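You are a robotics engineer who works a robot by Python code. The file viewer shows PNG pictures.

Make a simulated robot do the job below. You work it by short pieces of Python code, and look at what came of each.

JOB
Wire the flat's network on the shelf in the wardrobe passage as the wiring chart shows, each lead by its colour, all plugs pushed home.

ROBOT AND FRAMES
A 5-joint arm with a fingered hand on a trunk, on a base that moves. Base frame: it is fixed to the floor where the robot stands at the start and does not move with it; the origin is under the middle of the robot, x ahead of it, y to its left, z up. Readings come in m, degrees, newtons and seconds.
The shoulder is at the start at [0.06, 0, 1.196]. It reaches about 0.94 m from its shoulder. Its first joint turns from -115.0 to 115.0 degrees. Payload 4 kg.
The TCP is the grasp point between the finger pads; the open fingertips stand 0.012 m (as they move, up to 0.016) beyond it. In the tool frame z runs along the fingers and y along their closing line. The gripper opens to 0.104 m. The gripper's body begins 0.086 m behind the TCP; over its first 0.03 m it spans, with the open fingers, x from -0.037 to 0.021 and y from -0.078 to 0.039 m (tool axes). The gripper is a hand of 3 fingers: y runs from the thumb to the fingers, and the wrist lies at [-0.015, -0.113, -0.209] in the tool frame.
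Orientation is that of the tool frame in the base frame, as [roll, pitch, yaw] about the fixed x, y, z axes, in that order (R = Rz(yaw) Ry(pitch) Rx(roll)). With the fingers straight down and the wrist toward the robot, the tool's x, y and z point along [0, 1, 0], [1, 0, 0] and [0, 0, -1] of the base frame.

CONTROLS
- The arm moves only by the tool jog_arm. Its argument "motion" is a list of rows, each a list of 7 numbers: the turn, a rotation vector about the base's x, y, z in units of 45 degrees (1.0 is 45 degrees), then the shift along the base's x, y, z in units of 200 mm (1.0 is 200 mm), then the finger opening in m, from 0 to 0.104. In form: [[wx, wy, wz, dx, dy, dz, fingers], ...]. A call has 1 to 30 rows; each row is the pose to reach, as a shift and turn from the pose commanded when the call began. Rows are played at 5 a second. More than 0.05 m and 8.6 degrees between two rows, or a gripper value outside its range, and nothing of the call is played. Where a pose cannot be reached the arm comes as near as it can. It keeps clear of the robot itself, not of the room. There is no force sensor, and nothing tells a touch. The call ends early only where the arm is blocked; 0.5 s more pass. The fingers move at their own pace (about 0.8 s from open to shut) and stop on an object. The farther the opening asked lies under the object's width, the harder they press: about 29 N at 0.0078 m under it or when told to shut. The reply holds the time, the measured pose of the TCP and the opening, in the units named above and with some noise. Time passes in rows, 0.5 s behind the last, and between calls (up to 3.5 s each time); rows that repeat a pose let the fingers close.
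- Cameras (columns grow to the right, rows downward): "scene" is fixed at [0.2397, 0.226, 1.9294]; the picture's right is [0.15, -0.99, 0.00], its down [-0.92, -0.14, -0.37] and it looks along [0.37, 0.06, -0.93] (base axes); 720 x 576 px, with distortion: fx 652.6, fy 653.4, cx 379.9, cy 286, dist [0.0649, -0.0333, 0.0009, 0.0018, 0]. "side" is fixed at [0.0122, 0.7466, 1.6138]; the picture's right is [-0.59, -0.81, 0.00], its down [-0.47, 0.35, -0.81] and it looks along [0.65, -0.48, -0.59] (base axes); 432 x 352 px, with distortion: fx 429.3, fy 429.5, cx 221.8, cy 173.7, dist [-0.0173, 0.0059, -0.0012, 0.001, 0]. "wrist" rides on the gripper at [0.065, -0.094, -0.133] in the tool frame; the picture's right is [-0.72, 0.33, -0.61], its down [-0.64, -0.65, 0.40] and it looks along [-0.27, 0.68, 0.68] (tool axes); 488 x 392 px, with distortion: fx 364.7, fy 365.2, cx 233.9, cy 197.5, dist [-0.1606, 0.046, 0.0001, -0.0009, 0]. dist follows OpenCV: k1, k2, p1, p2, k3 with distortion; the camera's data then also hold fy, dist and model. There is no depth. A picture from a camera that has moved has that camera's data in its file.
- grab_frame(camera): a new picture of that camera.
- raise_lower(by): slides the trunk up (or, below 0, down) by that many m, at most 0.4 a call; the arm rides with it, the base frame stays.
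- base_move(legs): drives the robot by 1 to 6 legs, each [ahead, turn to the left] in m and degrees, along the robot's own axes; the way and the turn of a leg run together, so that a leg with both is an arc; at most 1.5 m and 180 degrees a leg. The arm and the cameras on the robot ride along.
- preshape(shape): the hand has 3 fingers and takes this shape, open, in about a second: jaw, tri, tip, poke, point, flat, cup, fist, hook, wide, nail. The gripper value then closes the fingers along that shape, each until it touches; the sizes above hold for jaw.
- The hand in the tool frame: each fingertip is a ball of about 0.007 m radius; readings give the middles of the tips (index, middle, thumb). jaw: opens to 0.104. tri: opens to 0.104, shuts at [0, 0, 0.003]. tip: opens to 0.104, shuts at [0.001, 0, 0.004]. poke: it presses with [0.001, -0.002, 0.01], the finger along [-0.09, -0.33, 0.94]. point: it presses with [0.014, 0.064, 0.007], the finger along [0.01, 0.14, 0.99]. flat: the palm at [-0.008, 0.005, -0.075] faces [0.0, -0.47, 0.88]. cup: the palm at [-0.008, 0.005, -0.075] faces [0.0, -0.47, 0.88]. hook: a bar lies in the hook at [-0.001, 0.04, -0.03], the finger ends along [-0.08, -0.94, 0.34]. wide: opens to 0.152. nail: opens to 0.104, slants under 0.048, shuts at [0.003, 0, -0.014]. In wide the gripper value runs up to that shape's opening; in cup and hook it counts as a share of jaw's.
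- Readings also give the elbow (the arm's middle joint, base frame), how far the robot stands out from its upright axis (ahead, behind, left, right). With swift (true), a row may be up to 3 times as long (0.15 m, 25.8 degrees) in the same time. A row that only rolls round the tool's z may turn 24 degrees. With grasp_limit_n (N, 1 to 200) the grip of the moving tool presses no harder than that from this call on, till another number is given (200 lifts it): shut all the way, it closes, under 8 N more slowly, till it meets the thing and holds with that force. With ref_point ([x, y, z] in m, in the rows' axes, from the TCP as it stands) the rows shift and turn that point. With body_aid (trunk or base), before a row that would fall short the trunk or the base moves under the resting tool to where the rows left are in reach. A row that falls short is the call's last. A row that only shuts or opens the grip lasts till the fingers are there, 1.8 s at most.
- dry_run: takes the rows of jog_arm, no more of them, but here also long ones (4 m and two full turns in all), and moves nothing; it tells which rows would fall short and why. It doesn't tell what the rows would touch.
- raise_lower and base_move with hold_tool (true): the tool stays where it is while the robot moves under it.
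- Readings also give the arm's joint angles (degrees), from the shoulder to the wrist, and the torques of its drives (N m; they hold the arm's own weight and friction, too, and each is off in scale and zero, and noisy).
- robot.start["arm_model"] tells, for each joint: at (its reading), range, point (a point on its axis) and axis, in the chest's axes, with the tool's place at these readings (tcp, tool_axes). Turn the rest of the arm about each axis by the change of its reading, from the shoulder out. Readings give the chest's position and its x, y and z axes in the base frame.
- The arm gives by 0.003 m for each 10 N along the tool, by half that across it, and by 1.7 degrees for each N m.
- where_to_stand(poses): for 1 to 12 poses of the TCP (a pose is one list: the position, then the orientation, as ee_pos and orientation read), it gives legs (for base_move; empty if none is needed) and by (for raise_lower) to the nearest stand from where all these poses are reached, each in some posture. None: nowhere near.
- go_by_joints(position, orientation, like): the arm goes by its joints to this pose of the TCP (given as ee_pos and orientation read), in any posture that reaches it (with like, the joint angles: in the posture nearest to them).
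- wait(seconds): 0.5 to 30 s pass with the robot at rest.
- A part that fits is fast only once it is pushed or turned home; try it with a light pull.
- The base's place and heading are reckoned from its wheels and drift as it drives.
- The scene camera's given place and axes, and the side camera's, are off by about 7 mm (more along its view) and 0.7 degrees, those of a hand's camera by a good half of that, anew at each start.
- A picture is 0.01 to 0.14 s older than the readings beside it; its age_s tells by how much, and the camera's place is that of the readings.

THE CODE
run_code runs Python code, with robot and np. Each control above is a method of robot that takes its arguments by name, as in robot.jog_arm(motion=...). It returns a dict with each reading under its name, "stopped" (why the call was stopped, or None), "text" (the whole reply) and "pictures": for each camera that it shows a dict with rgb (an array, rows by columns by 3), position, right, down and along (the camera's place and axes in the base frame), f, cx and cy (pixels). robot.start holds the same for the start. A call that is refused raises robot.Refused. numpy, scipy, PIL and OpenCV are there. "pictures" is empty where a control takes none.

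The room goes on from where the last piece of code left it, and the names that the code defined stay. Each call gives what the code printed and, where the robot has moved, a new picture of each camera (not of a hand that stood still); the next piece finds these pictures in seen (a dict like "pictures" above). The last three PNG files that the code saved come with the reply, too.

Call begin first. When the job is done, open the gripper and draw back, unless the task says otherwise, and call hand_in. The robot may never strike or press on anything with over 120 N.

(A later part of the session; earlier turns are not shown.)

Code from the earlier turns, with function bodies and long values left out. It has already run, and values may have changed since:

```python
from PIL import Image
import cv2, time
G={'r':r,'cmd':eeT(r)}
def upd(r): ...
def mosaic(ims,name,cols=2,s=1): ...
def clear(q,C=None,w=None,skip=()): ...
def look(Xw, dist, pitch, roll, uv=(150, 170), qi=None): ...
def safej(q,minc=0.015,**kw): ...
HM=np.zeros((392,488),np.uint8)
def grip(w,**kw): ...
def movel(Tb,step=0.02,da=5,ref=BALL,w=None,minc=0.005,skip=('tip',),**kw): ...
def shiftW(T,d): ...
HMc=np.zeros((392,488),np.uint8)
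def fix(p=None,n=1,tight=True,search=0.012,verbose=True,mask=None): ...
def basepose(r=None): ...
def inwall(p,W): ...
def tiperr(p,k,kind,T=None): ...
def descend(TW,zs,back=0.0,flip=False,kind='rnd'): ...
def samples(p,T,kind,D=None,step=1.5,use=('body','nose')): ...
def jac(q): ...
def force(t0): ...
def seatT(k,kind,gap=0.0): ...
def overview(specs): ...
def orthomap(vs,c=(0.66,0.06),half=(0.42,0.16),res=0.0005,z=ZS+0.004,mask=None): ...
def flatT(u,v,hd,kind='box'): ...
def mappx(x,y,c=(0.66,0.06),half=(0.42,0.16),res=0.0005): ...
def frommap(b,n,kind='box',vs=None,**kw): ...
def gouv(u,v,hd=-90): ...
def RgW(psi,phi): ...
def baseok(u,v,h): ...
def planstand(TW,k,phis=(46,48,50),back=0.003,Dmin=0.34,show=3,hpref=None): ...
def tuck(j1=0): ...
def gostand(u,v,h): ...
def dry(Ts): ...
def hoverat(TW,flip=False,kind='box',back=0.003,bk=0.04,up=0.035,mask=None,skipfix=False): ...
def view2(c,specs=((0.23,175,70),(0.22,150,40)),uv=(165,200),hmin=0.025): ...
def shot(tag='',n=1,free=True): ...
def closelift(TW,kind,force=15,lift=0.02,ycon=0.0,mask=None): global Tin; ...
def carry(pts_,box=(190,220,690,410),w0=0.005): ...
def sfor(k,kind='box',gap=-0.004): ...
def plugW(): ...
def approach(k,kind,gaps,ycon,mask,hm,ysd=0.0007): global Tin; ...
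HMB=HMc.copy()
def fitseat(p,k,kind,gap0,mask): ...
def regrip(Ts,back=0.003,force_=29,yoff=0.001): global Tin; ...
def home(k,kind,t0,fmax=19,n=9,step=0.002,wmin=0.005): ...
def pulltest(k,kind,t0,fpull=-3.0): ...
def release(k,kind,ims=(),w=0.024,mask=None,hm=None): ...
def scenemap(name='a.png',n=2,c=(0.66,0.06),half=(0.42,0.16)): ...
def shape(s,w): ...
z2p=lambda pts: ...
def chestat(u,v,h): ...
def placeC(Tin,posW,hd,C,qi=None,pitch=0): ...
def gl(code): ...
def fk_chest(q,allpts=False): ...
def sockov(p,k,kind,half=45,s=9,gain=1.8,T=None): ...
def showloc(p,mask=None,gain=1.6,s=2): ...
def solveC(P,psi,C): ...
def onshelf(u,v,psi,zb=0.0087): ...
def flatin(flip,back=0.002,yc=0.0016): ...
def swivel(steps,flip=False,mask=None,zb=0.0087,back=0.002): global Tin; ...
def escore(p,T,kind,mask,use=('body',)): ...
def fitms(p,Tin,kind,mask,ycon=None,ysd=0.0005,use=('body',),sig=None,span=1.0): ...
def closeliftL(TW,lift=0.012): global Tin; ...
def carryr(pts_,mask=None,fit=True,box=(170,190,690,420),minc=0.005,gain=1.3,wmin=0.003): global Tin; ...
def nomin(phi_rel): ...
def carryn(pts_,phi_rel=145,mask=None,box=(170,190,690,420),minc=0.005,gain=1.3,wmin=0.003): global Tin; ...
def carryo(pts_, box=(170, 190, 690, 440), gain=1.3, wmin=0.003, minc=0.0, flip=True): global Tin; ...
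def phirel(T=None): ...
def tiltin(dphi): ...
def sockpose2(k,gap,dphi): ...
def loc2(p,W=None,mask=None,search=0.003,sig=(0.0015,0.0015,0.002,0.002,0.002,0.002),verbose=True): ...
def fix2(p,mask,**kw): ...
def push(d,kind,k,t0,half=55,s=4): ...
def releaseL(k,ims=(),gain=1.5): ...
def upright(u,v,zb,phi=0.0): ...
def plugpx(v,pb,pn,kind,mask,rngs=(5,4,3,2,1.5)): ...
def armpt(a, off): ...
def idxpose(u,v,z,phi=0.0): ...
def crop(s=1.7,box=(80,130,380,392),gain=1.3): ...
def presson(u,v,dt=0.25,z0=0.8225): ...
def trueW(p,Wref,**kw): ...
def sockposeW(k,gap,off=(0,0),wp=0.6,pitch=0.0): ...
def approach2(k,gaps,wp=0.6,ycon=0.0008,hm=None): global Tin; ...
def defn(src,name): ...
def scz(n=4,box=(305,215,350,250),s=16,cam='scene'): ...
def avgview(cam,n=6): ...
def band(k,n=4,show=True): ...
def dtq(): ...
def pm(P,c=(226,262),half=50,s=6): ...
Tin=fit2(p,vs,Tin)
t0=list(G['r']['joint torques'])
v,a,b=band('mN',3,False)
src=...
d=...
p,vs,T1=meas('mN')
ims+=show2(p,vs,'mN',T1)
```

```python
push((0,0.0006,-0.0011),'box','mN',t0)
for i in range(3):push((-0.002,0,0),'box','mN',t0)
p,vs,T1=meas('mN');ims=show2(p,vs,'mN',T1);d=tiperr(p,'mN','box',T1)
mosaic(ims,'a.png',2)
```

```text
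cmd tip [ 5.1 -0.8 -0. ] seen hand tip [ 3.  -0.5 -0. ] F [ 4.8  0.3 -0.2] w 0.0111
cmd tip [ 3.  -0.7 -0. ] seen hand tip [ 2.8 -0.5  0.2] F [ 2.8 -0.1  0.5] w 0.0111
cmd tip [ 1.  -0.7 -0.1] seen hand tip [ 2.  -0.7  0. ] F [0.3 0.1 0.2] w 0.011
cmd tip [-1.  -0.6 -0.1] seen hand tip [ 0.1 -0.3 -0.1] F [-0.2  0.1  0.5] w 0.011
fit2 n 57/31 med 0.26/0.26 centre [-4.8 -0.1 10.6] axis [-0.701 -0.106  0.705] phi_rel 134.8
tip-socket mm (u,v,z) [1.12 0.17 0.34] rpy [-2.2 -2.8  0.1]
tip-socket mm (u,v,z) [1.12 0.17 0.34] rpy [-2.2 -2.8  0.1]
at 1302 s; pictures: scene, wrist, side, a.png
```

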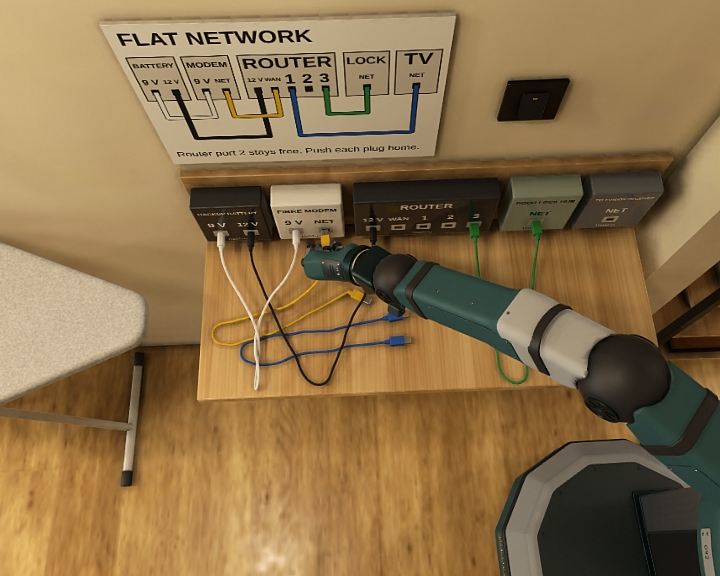

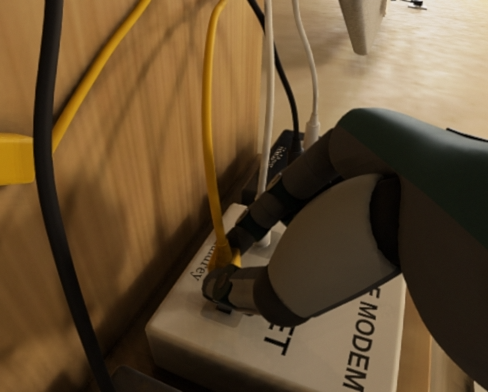

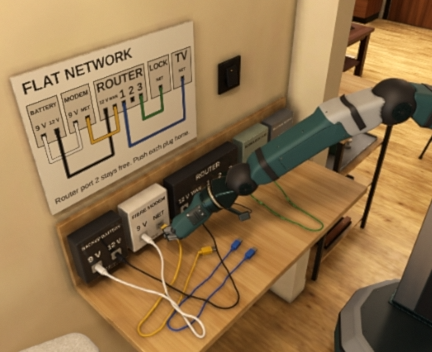

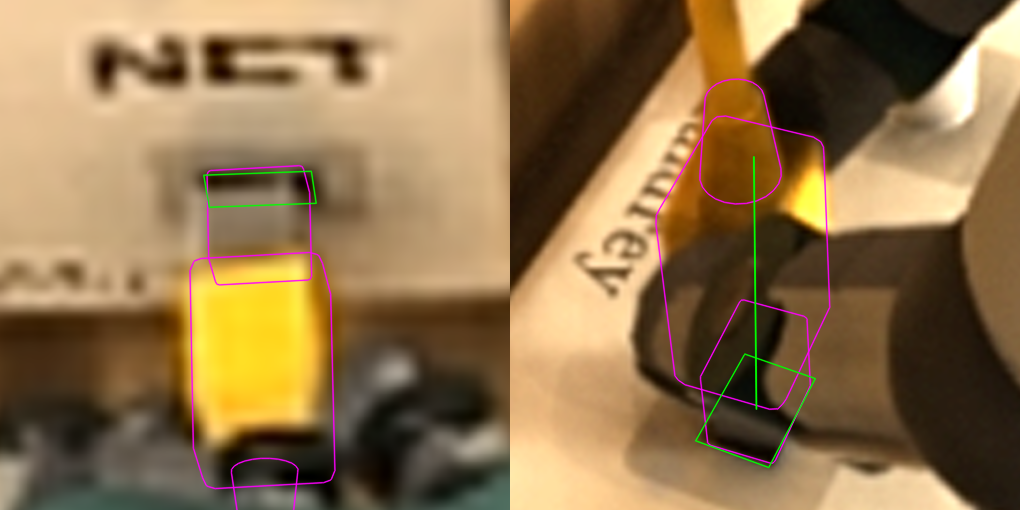

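```python
push((0,-0.0008,0),'box','mN',t0);v,a,b=band('mN',3,False);ims=[b]
for i in range(4):
    p,im=push((0.0015,0,0),'box','mN',t0,half=42,s=6);ims.append(im)
    if G['F'][0]>3.0:break
v,a,b=band('mN',3,True);ims.append(b)
mosaic(ims,'a.png',3)
```

```text
cmd tip [-1.  -1.4 -0.1] seen hand tip [-0.5 -1.2 -0.4] F [-0.6 -0.9  1.1] w 0.011
cmd tip [ 0.5 -1.5 -0.1] seen hand tip [ 1.  -1.3  0.1] F [-0.9 -0.9  1.1] w 0.011
cmd tip [ 2.  -1.5 -0.1] seen hand tip [ 2.1 -1.   0.1] F [ 0.9 -1.   0.5] w 0.011
cmd tip [ 3.5 -1.5 -0. ] seen hand tip [ 2.7 -1.3  0.1] F [ 1.9 -2.5  1.4] w 0.011
cmd tip [ 5.1 -1.6 -0. ] seen hand tip [ 3.1 -1.1  0.1] F [ 4.7 -1.1  0.4] w 0.011
centre [7.31 1.59]
[[ 94  83  84  75  70  68  67  63  62  67  64  59  75  79  83]
 [104  82  82  61  73  47  54  58  62  66  59  32  73  74  74]
 [106  76  77  67  93  66  68  71  71  71  75  41  63  68  71]
 [103  69  72  69 104  68  71  70  70  71  76  52  56  56  59]
 [102  88  84  81 108  65  65  63  62  65  66  60  66  71  72]
 [103 101  99  94 104  56  55  52  61  74  86  84  70  79  82]
 [112 107 102 100 114 108 114 122 125 125 129 114  68  78  83]
 [100  97  80 124 129 121 120 120 117 117 121 108  66  80  86]
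 [106 109  82 116 125 116 118 117 116 115 121 110  67  84  93]]
at 1307 s; pictures: scene, wrist, side, a.png
```

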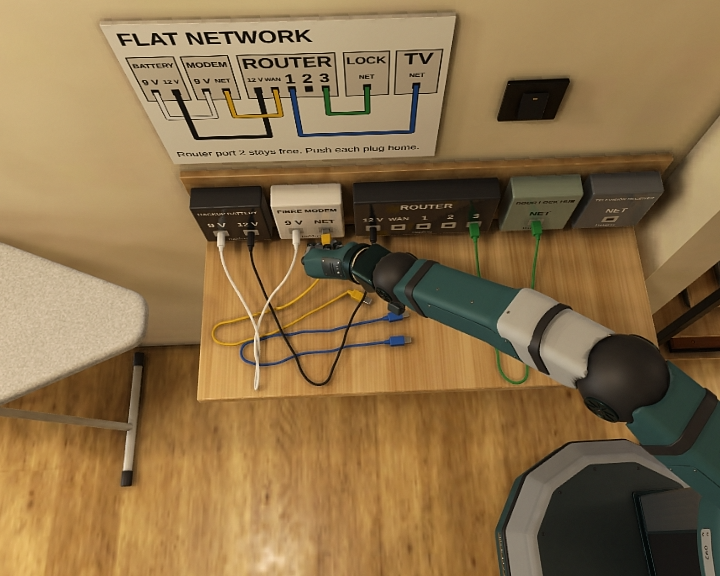

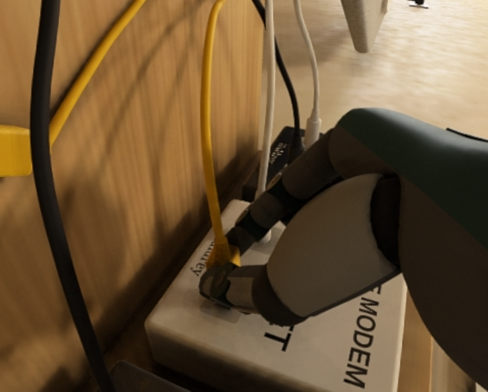

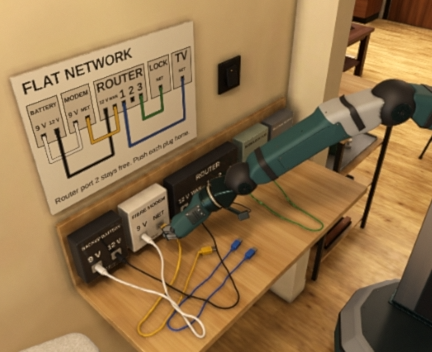

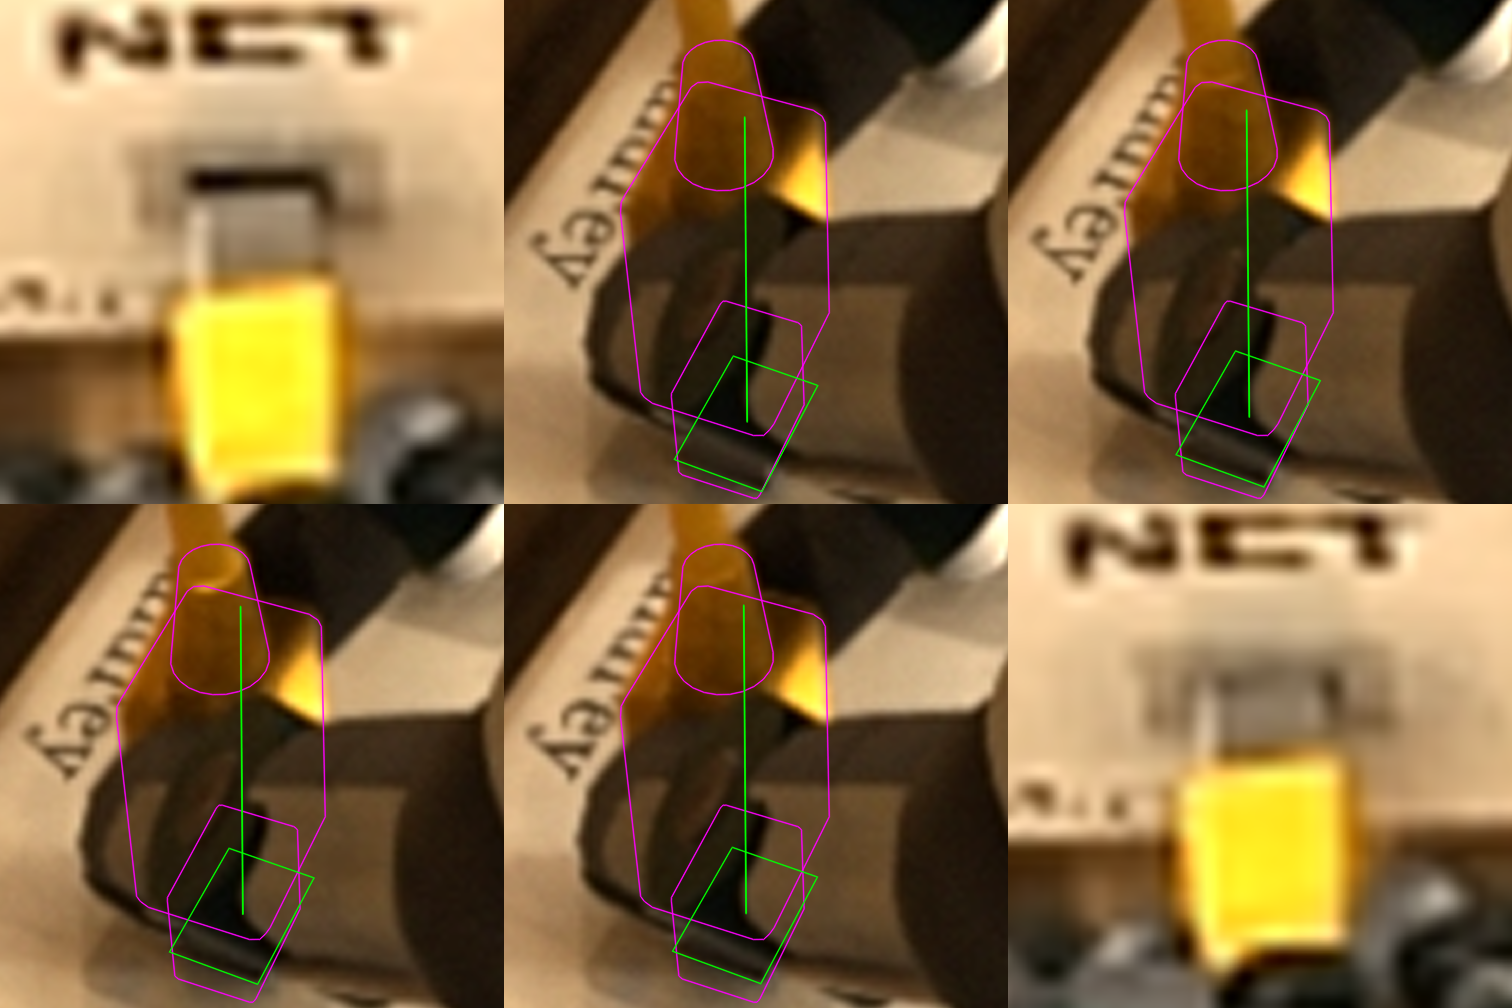

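```python
src='''
def rotpose(Tref,drot,dpos=(0,0,0),w=(1,0.1,1),ref=None):
    ref=BALL if ref is None else ref
    C=chestT(G['r']);qi=np.array(G['r']['joint angles']);Wi=Winv();M0=Wi@Tref;P=(M0@np.r_[ref,1])[:3]+np.array(dpos)
    def f(x):
        M=Wi@C@fk_chest(q7(x));e=Rot.from_matrix(M[:3,:3]@M0[:3,:3].T).as_rotvec()-np.radians(drot)
        return np.r_[((M@np.r_[ref,1])[:3]-P)*20,0.1*e*np.array(w)]
    lo=np.array([-105.5,-17,12,-108,-165]);hi=np.array([105.5,150,143,108,165])
    s=least_squares(f,np.clip(qi[ACT],lo+.01,hi-.01),bounds=(lo,hi),xtol=1e-9,ftol=1e-9,gtol=1e-12,x_scale=50)
    T=C@fk_chest(q7(s.x));print('rot',np.degrees(Rot.from_matrix((Wi@T)[:3,:3]@M0[:3,:3].T).as_rotvec()).round(1));return T
'''
defn(src,'rotpose')
push((-0.0008,0.0008,0),'box','mN',t0);Tref=G['cmd'].copy();ims=[]
for r_ in(1.5,3,4.5):
    movel(rotpose(Tref,(r_,0,0)),step=0.003,da=1,minc=-0.02);p,im=push((0.00001,0,0),'box','mN',t0,half=42,s=6)
    v,a,b=band('mN',3,False);ims+=[b,im]
    if G['F'][0]<1.5:break
mosaic(ims[::2]+ims[1::2],'a.png',len(ims)//2)
```

```text
cmd tip [ 4.3 -0.7 -0. ] seen hand tip [ 3.1 -0.8  0.2] F [ 4.4 -0.4  0.2] w 0.011
rot [ 1.5 -1.2 -0. ]
cmd tip [ 4.3 -0.8  0.7] seen hand tip [ 2.7 -0.8  1.2] F [ 4.2 -0.3  0.1] w 0.011
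rot [ 3.  -2.4 -0. ]
cmd tip [ 4.2 -0.8  1.4] seen hand tip [ 2.5 -0.8  1.5] F [4.5 0.2 0.1] w 0.011
rot [ 4.5 -3.7 -0.1]
cmd tip [ 4.2 -0.8  2.1] seen hand tip [ 3.4 -1.2  1.8] F [ 2.7 -0.4  0.4] w 0.011
at 1312 s; pictures: scene, wrist, side, a.png
```

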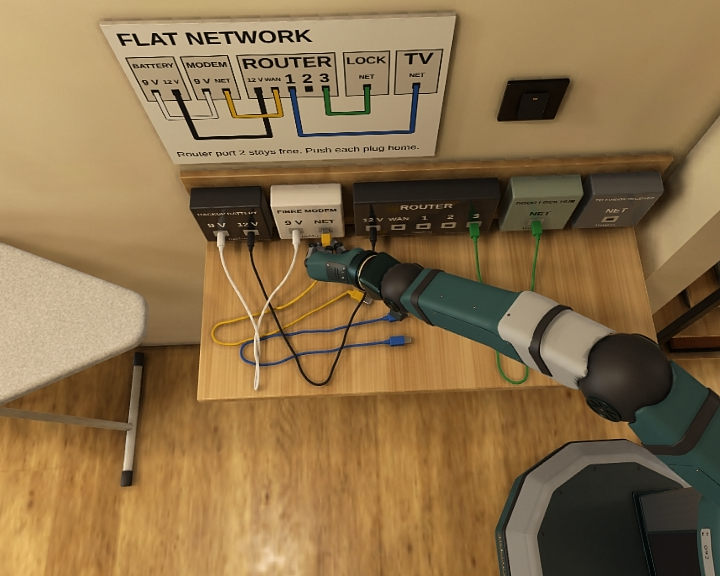

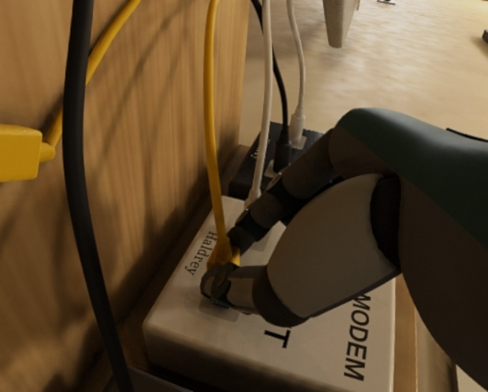

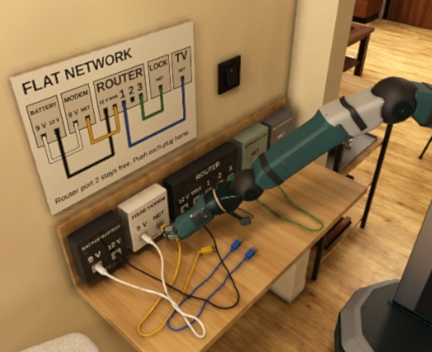

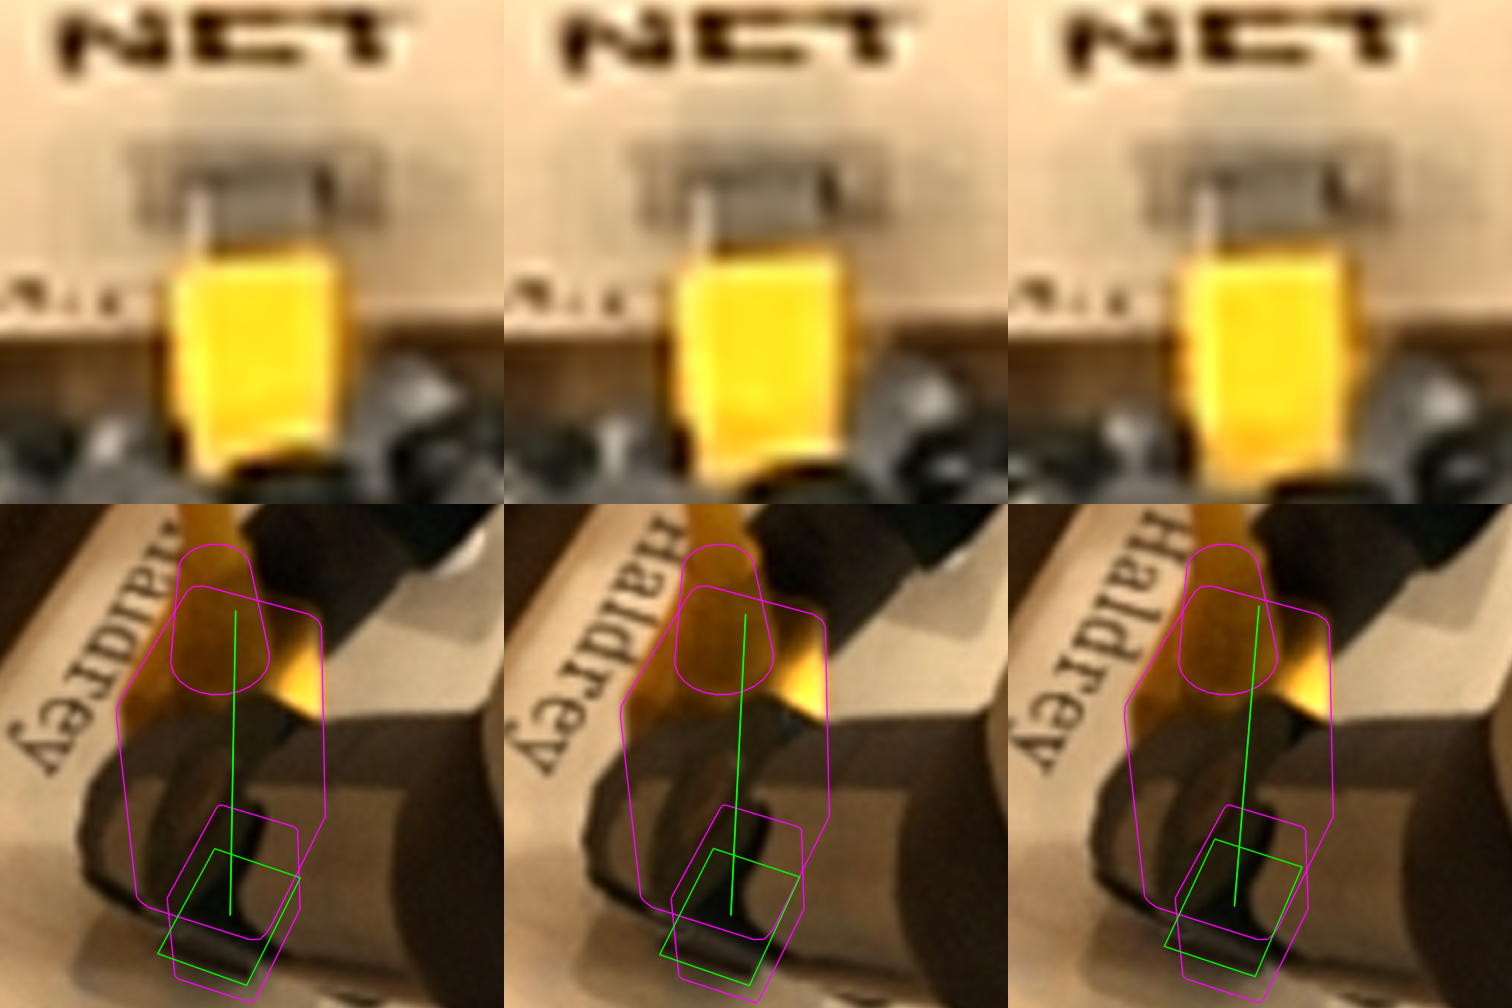

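```python
ims=[]
for i in range(6):
    p,im=push((0.0016,0,0),'box','mN',t0,half=42,s=6);ims.append(im)
    if G['F'][0]>6.5:break
v,a,b=band('mN',3,False);ims.append(b)
mosaic(ims,'a.png',3)
```

```text
cmd tip [ 5.8 -0.9  2.1] seen hand tip [ 5.3 -1.2  2.3] F [3.7 0.5 0.4] w 0.011
cmd tip [ 7.4 -0.9  2.1] seen hand tip [ 6.6 -1.2  2.5] F [5.  0.3 0.6] w 0.011
cmd tip [ 9.  -1.   2.1] seen hand tip [ 7.4 -1.2  2.8] F [ 6.2 -0.2  0.5] w 0.011
cmd tip [10.6 -1.   2.2] seen hand tip [ 7.5 -1.2  2.9] F [ 8.4  0.7 -0.2] w 0.0111
at 1316 s; pictures: scene, wrist, side, a.png
```

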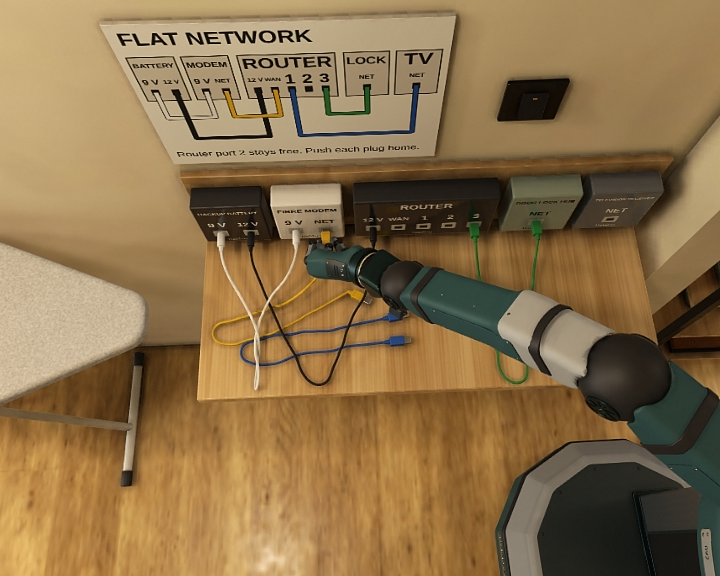

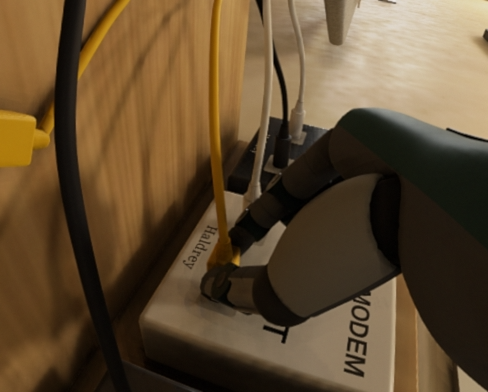

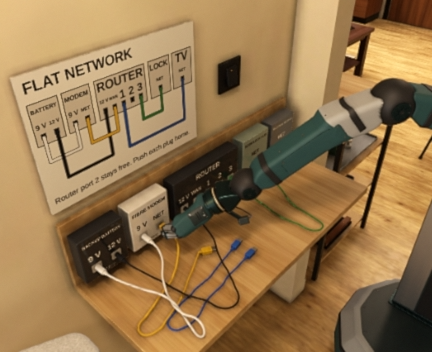

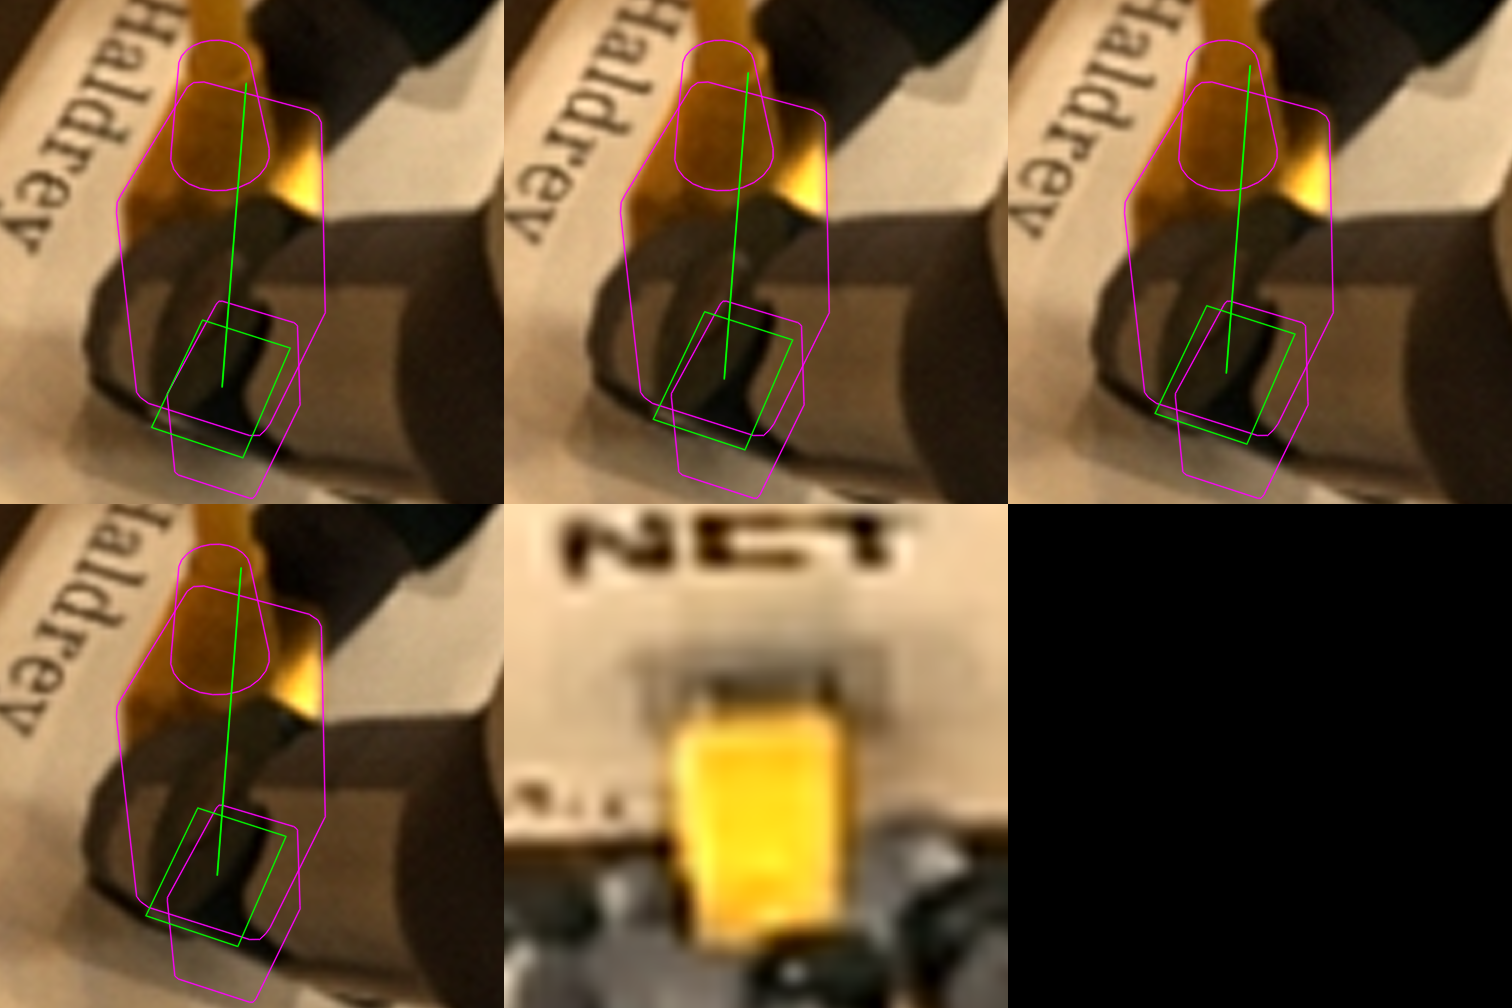

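```python
grip(0.0,grasp_limit_n=29);upd(robot.wait(seconds=0.4));print(G['r']['width'],force(t0))
ims=[];prev=G['F'][0];clicked=False
for i in range(9):
    p,im=push((0.0016,0,-0.0002),'box','mN',t0,half=42,s=6);v,a,b=band('mN',2,False);ims.append(b)
    if G['F'][0]<prev-1:clicked=True
    prev=G['F'][0]
    if G['F'][0]>(12 if clicked else 17) or G['r']['width']<0.007:break
mosaic(ims,'a.png',3)
```

```text
Traceback (most recent call last):
  File "code227", line 1, in <module>
    grip(0.0,grasp_limit_n=29);upd(robot.wait(seconds=0.4));print(G['r']['width'],force(t0))
                                   ~~~~~~~~~~^^^^^^^^^^^^^
Refused: 0.4 is not a number from 0.5 to 30
at 1317 s; pictures: scene, wrist, side
```

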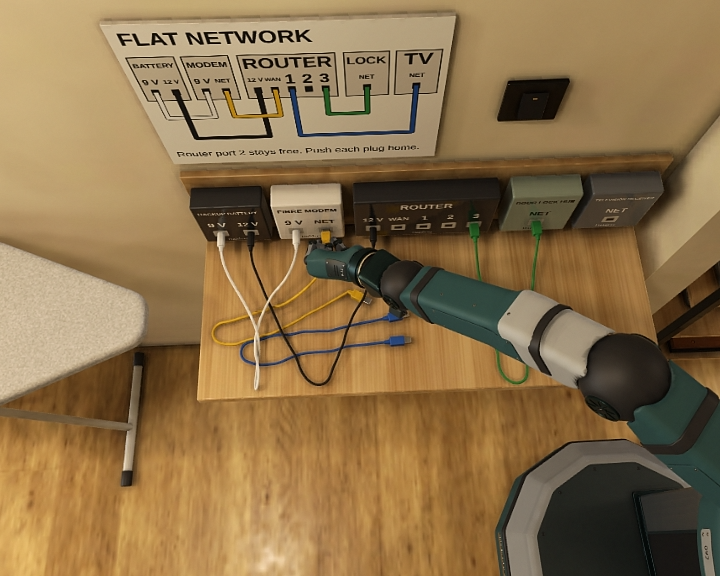

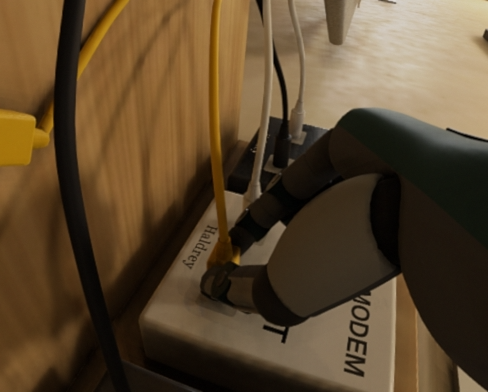

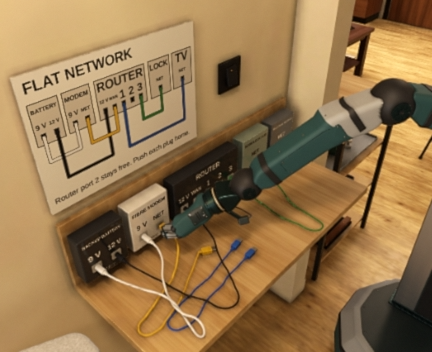

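```python
print(G['r']['width'],force(t0))
src='''
def home2(k,t0,fmax=17,fend=12,n=9,step=0.0016,dz=-0.0002):
    ims=[];prev=G['F'][0];clicked=False
    for i in range(n):
        p,im=push((step,0,dz),'box',k,t0,half=42,s=6);v,a,b=band(k,2,False);ims.append(b)
        if G['F'][0]<prev-1:clicked=True
        prev=G['F'][0]
        if G['F'][0]>(fend if clicked else fmax) or G['r']['width']<0.006:break
    mosaic(ims,'a.png',3);return clicked
'''
defn(src,'home2');print(home2('mN',t0))
```

```text
0.011 [7.4 0.1 0.2]
cmd tip [12.2 -1.   2. ] seen hand tip [ 8.7 -0.8  2.8] F [ 8.6 -0.9  1.1] w 0.0107
cmd tip [13.8 -1.1  1.8] seen hand tip [ 9.1 -0.8  2.3] F [11.1 -0.3 -0.3] w 0.0107
cmd tip [15.4 -1.1  1.6] seen hand tip [12.  -1.1  2.5] F [ 8.4  0.4 -0.2] w 0.0107
cmd tip [17.  -1.2  1.4] seen hand tip [12.7 -1.   2.3] F [ 9.7  0.2 -0.6] w 0.0107
cmd tip [18.6 -1.2  1.3] seen hand tip [13.1 -1.   2.3] F [13.3 -0.5 -0.7] w 0.0107
True
at 1321 s; pictures: scene, wrist, side, a.png
```

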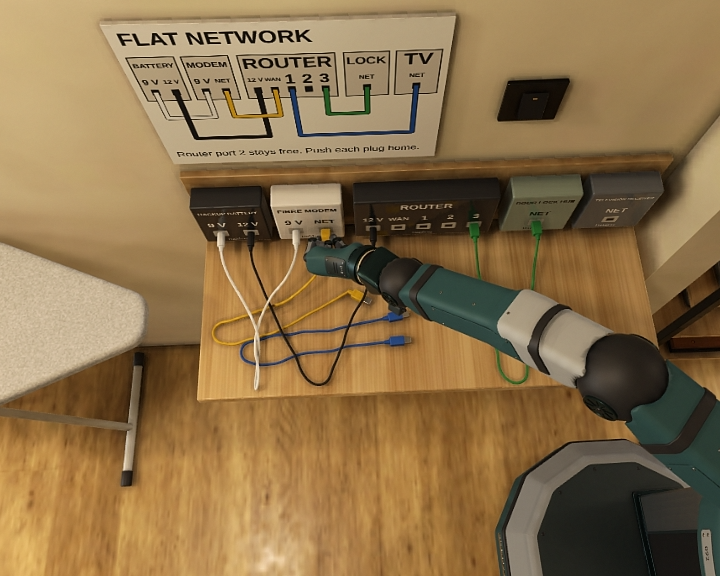

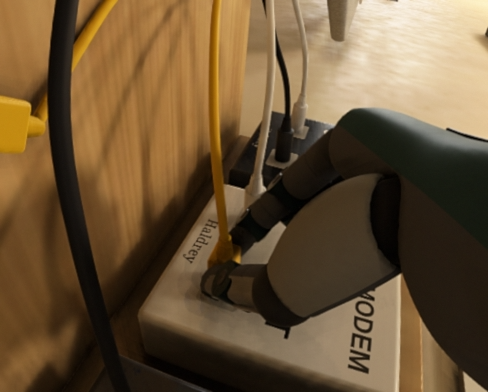

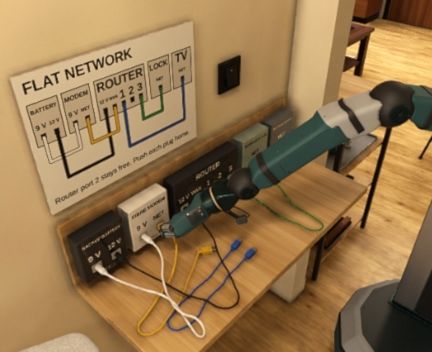

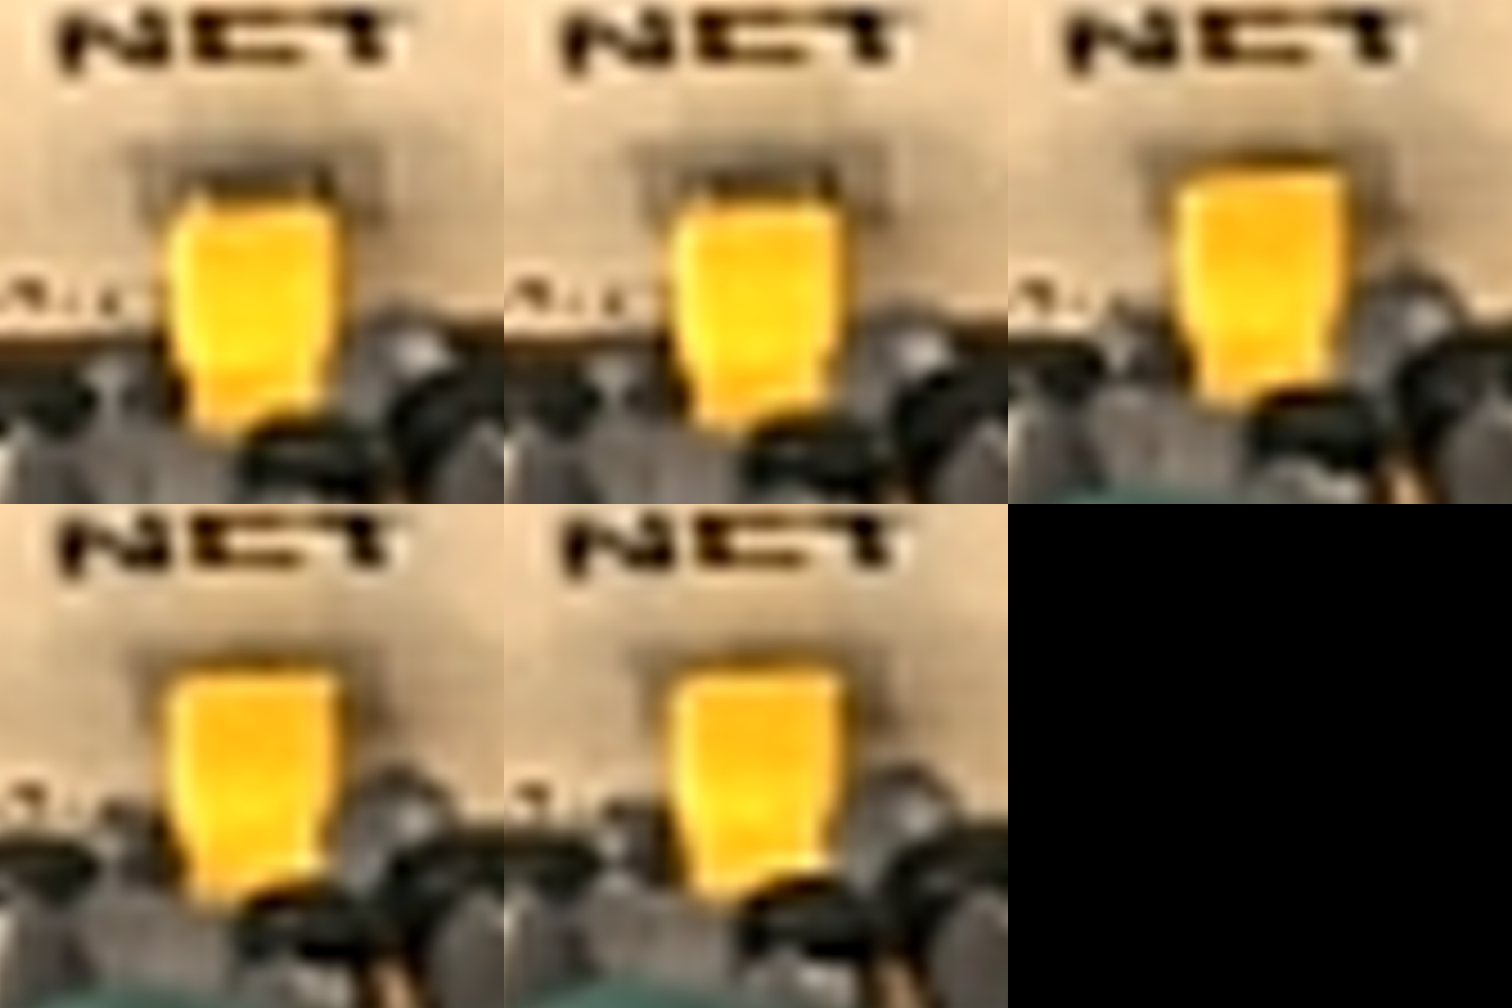

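```python
ims=pulltest('mN','box',t0,-3.0);v,a,b=band('mN',2,False)
src='''
def releaseB(k,ims=()):
    grip(0.024);Tz=G['cmd'].copy();Tz[:3,3]-=Tz[:3,2]*0.018;Tz=shiftW(Tz,(0,0,0.012));movel(Tz,step=0.008,minc=-0.02)
    p=fix2(shot('push',2),HMB,search=0.005);vs=avgview('scene',3);Ts=fitseat(p,k,'box',0.0,HMc)
    mosaic(list(ims)+[overlay(inwall(p,p['W']),seatT(k,'box'),'box',half=45,s=5,gain=1.9),overlay(vs,seatT(k,'box'),'box',half=15,s=15,gain=1.4)],'a.png',4)
    movel(shiftW(G['cmd'],(-0.02,0,0.03)),step=0.012,minc=-0.02);return Ts
'''
defn(src,'relB');releaseB('mN',ims+[cv2.resize(b,(450,450))])
```

```text
cmd tip [12.6 -1.1  1.2] seen hand tip [12.1 -1.1  2.2] F [ 3.4  0.7 -1.6] w 0.01
cmd tip [11.4 -1.   1.2] seen hand tip [12.  -1.   2.2] F [ 1.8  1.1 -1. ] w 0.01
cmd tip [10.2 -1.   1.2] seen hand tip [11.6 -1.3  2. ] F [-2.3 -0.6 -0.7] w 0.0098
cmd tip [ 9.  -0.9  1.1] seen hand tip [11.2 -1.5  1.8] F [-3.7  0.8 -1.5] w 0.0097
loc2 n 5 med px 0.05 rot [ 0.03 -0.01  0.08] shift mm [-1.4  0.2  0.6]
fit n 38 med px 0.15 d deg [-0.  -0.9  0.2] mm [-0.3  -0.14 -0.26]
gap mm 0.30 off [-0.1 -0.1] rpy [-0.  -0.9  0.2]
at 1331 s; pictures: scene, wrist, side, a.png
```

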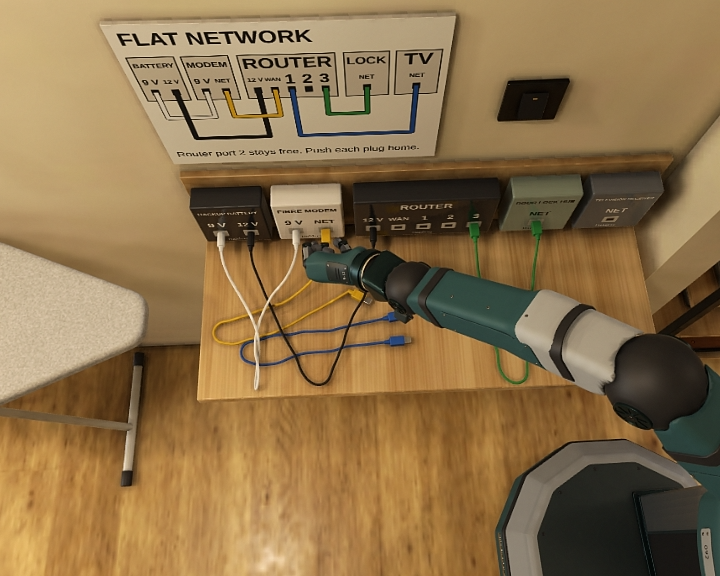

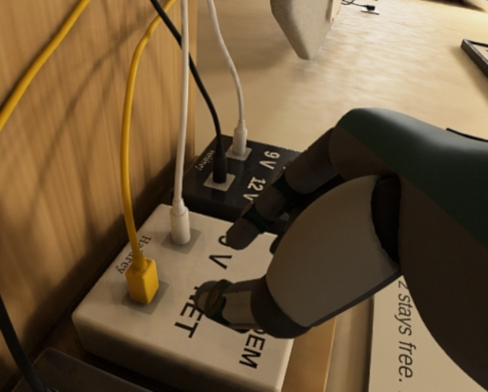

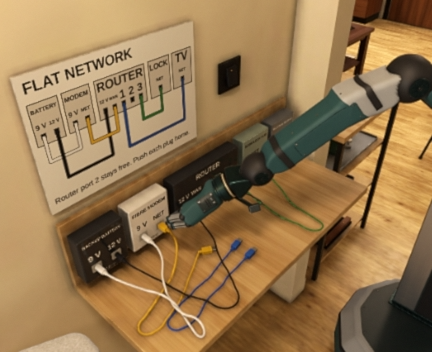

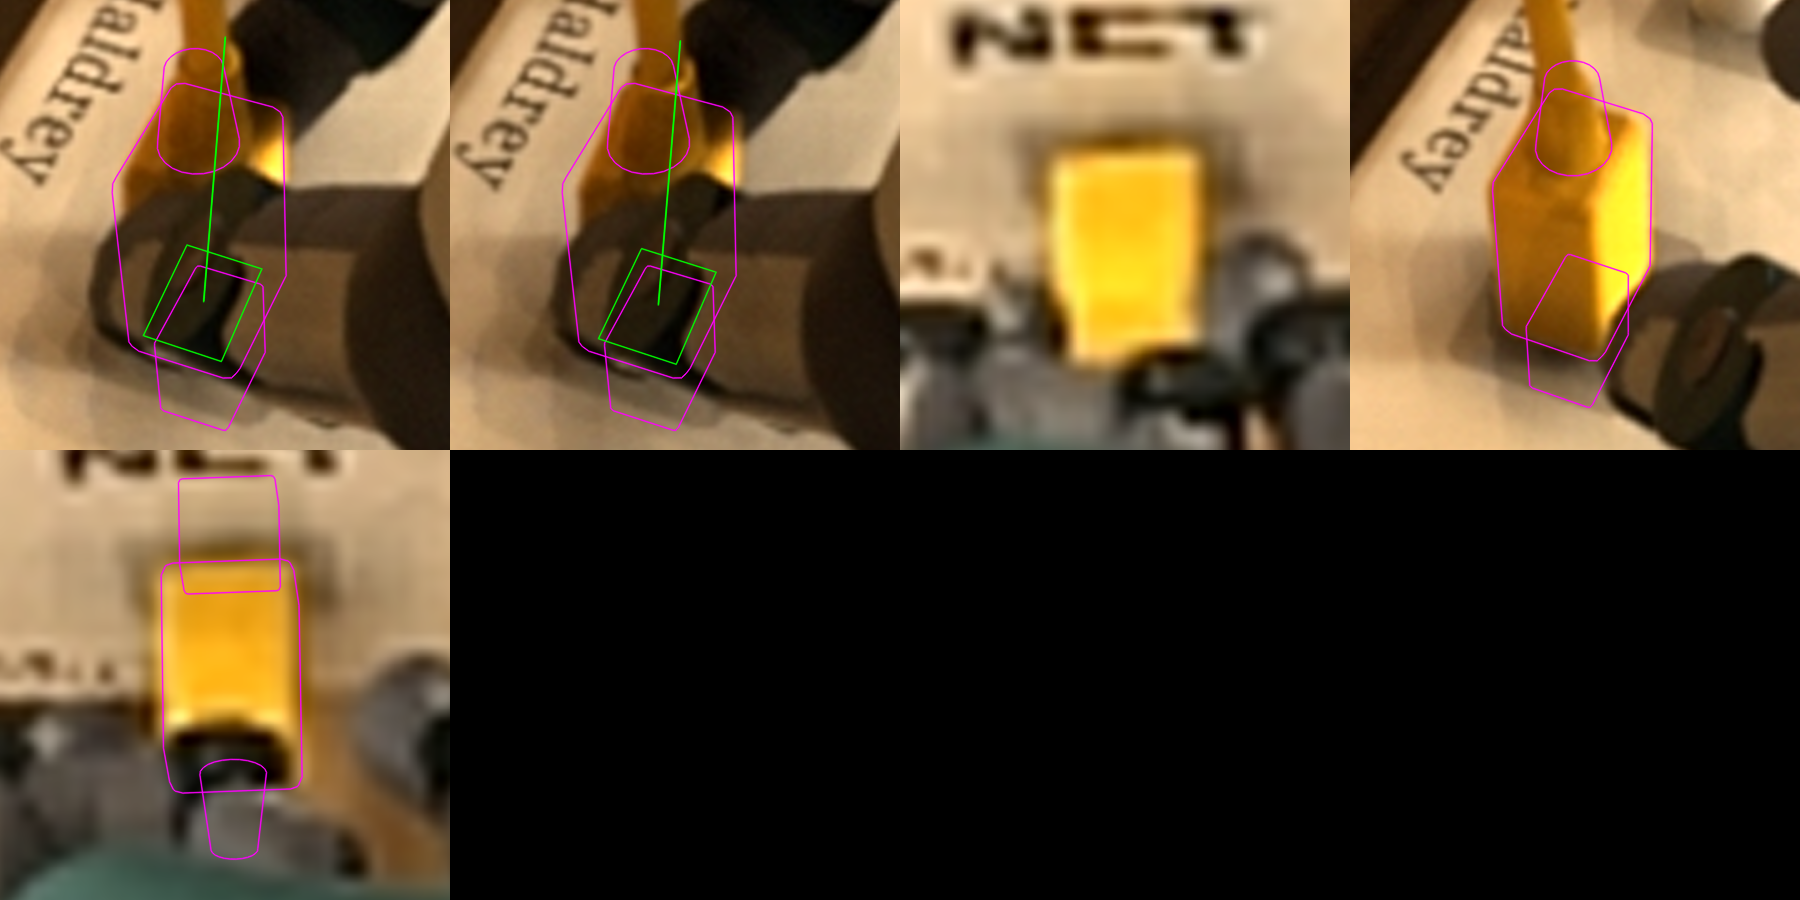

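```python
movel(shiftW(G['cmd'],(-0.04,-0.03,0.05)),step=0.015,minc=0.0)
q,e=look((0.75,0.12,0.85),0.30,135,60,uv=(150,200));print(q.round(1),clear(q));safej(q,0.02)
p=fix(n=2,mask=HMc|HM,tight=False);v=inwall(p,G['W']);print(basepose())
vs=scenemap('a.png')
Image.fromarray(cv2.resize(p['rgb'],None,fx=2.5,fy=2.5,interpolation=cv2.INTER_CUBIC)).save('b.png')
```

```text
[ 52.9  33.5   0.  115.6   0.  -14.2  60. ] (0.0955, 'finger-boxes')
loc n 12 rms px 0.08 rot [-0.08  0.12 -0.18] shift mm [ 0.5  1.3 -0.3] 
(np.float64(0.22983787637306594), np.float64(-0.4258892774654982), np.float64(91.24650896834672))
at 1337 s; pictures: scene, wrist, side, a.png, b.png
```

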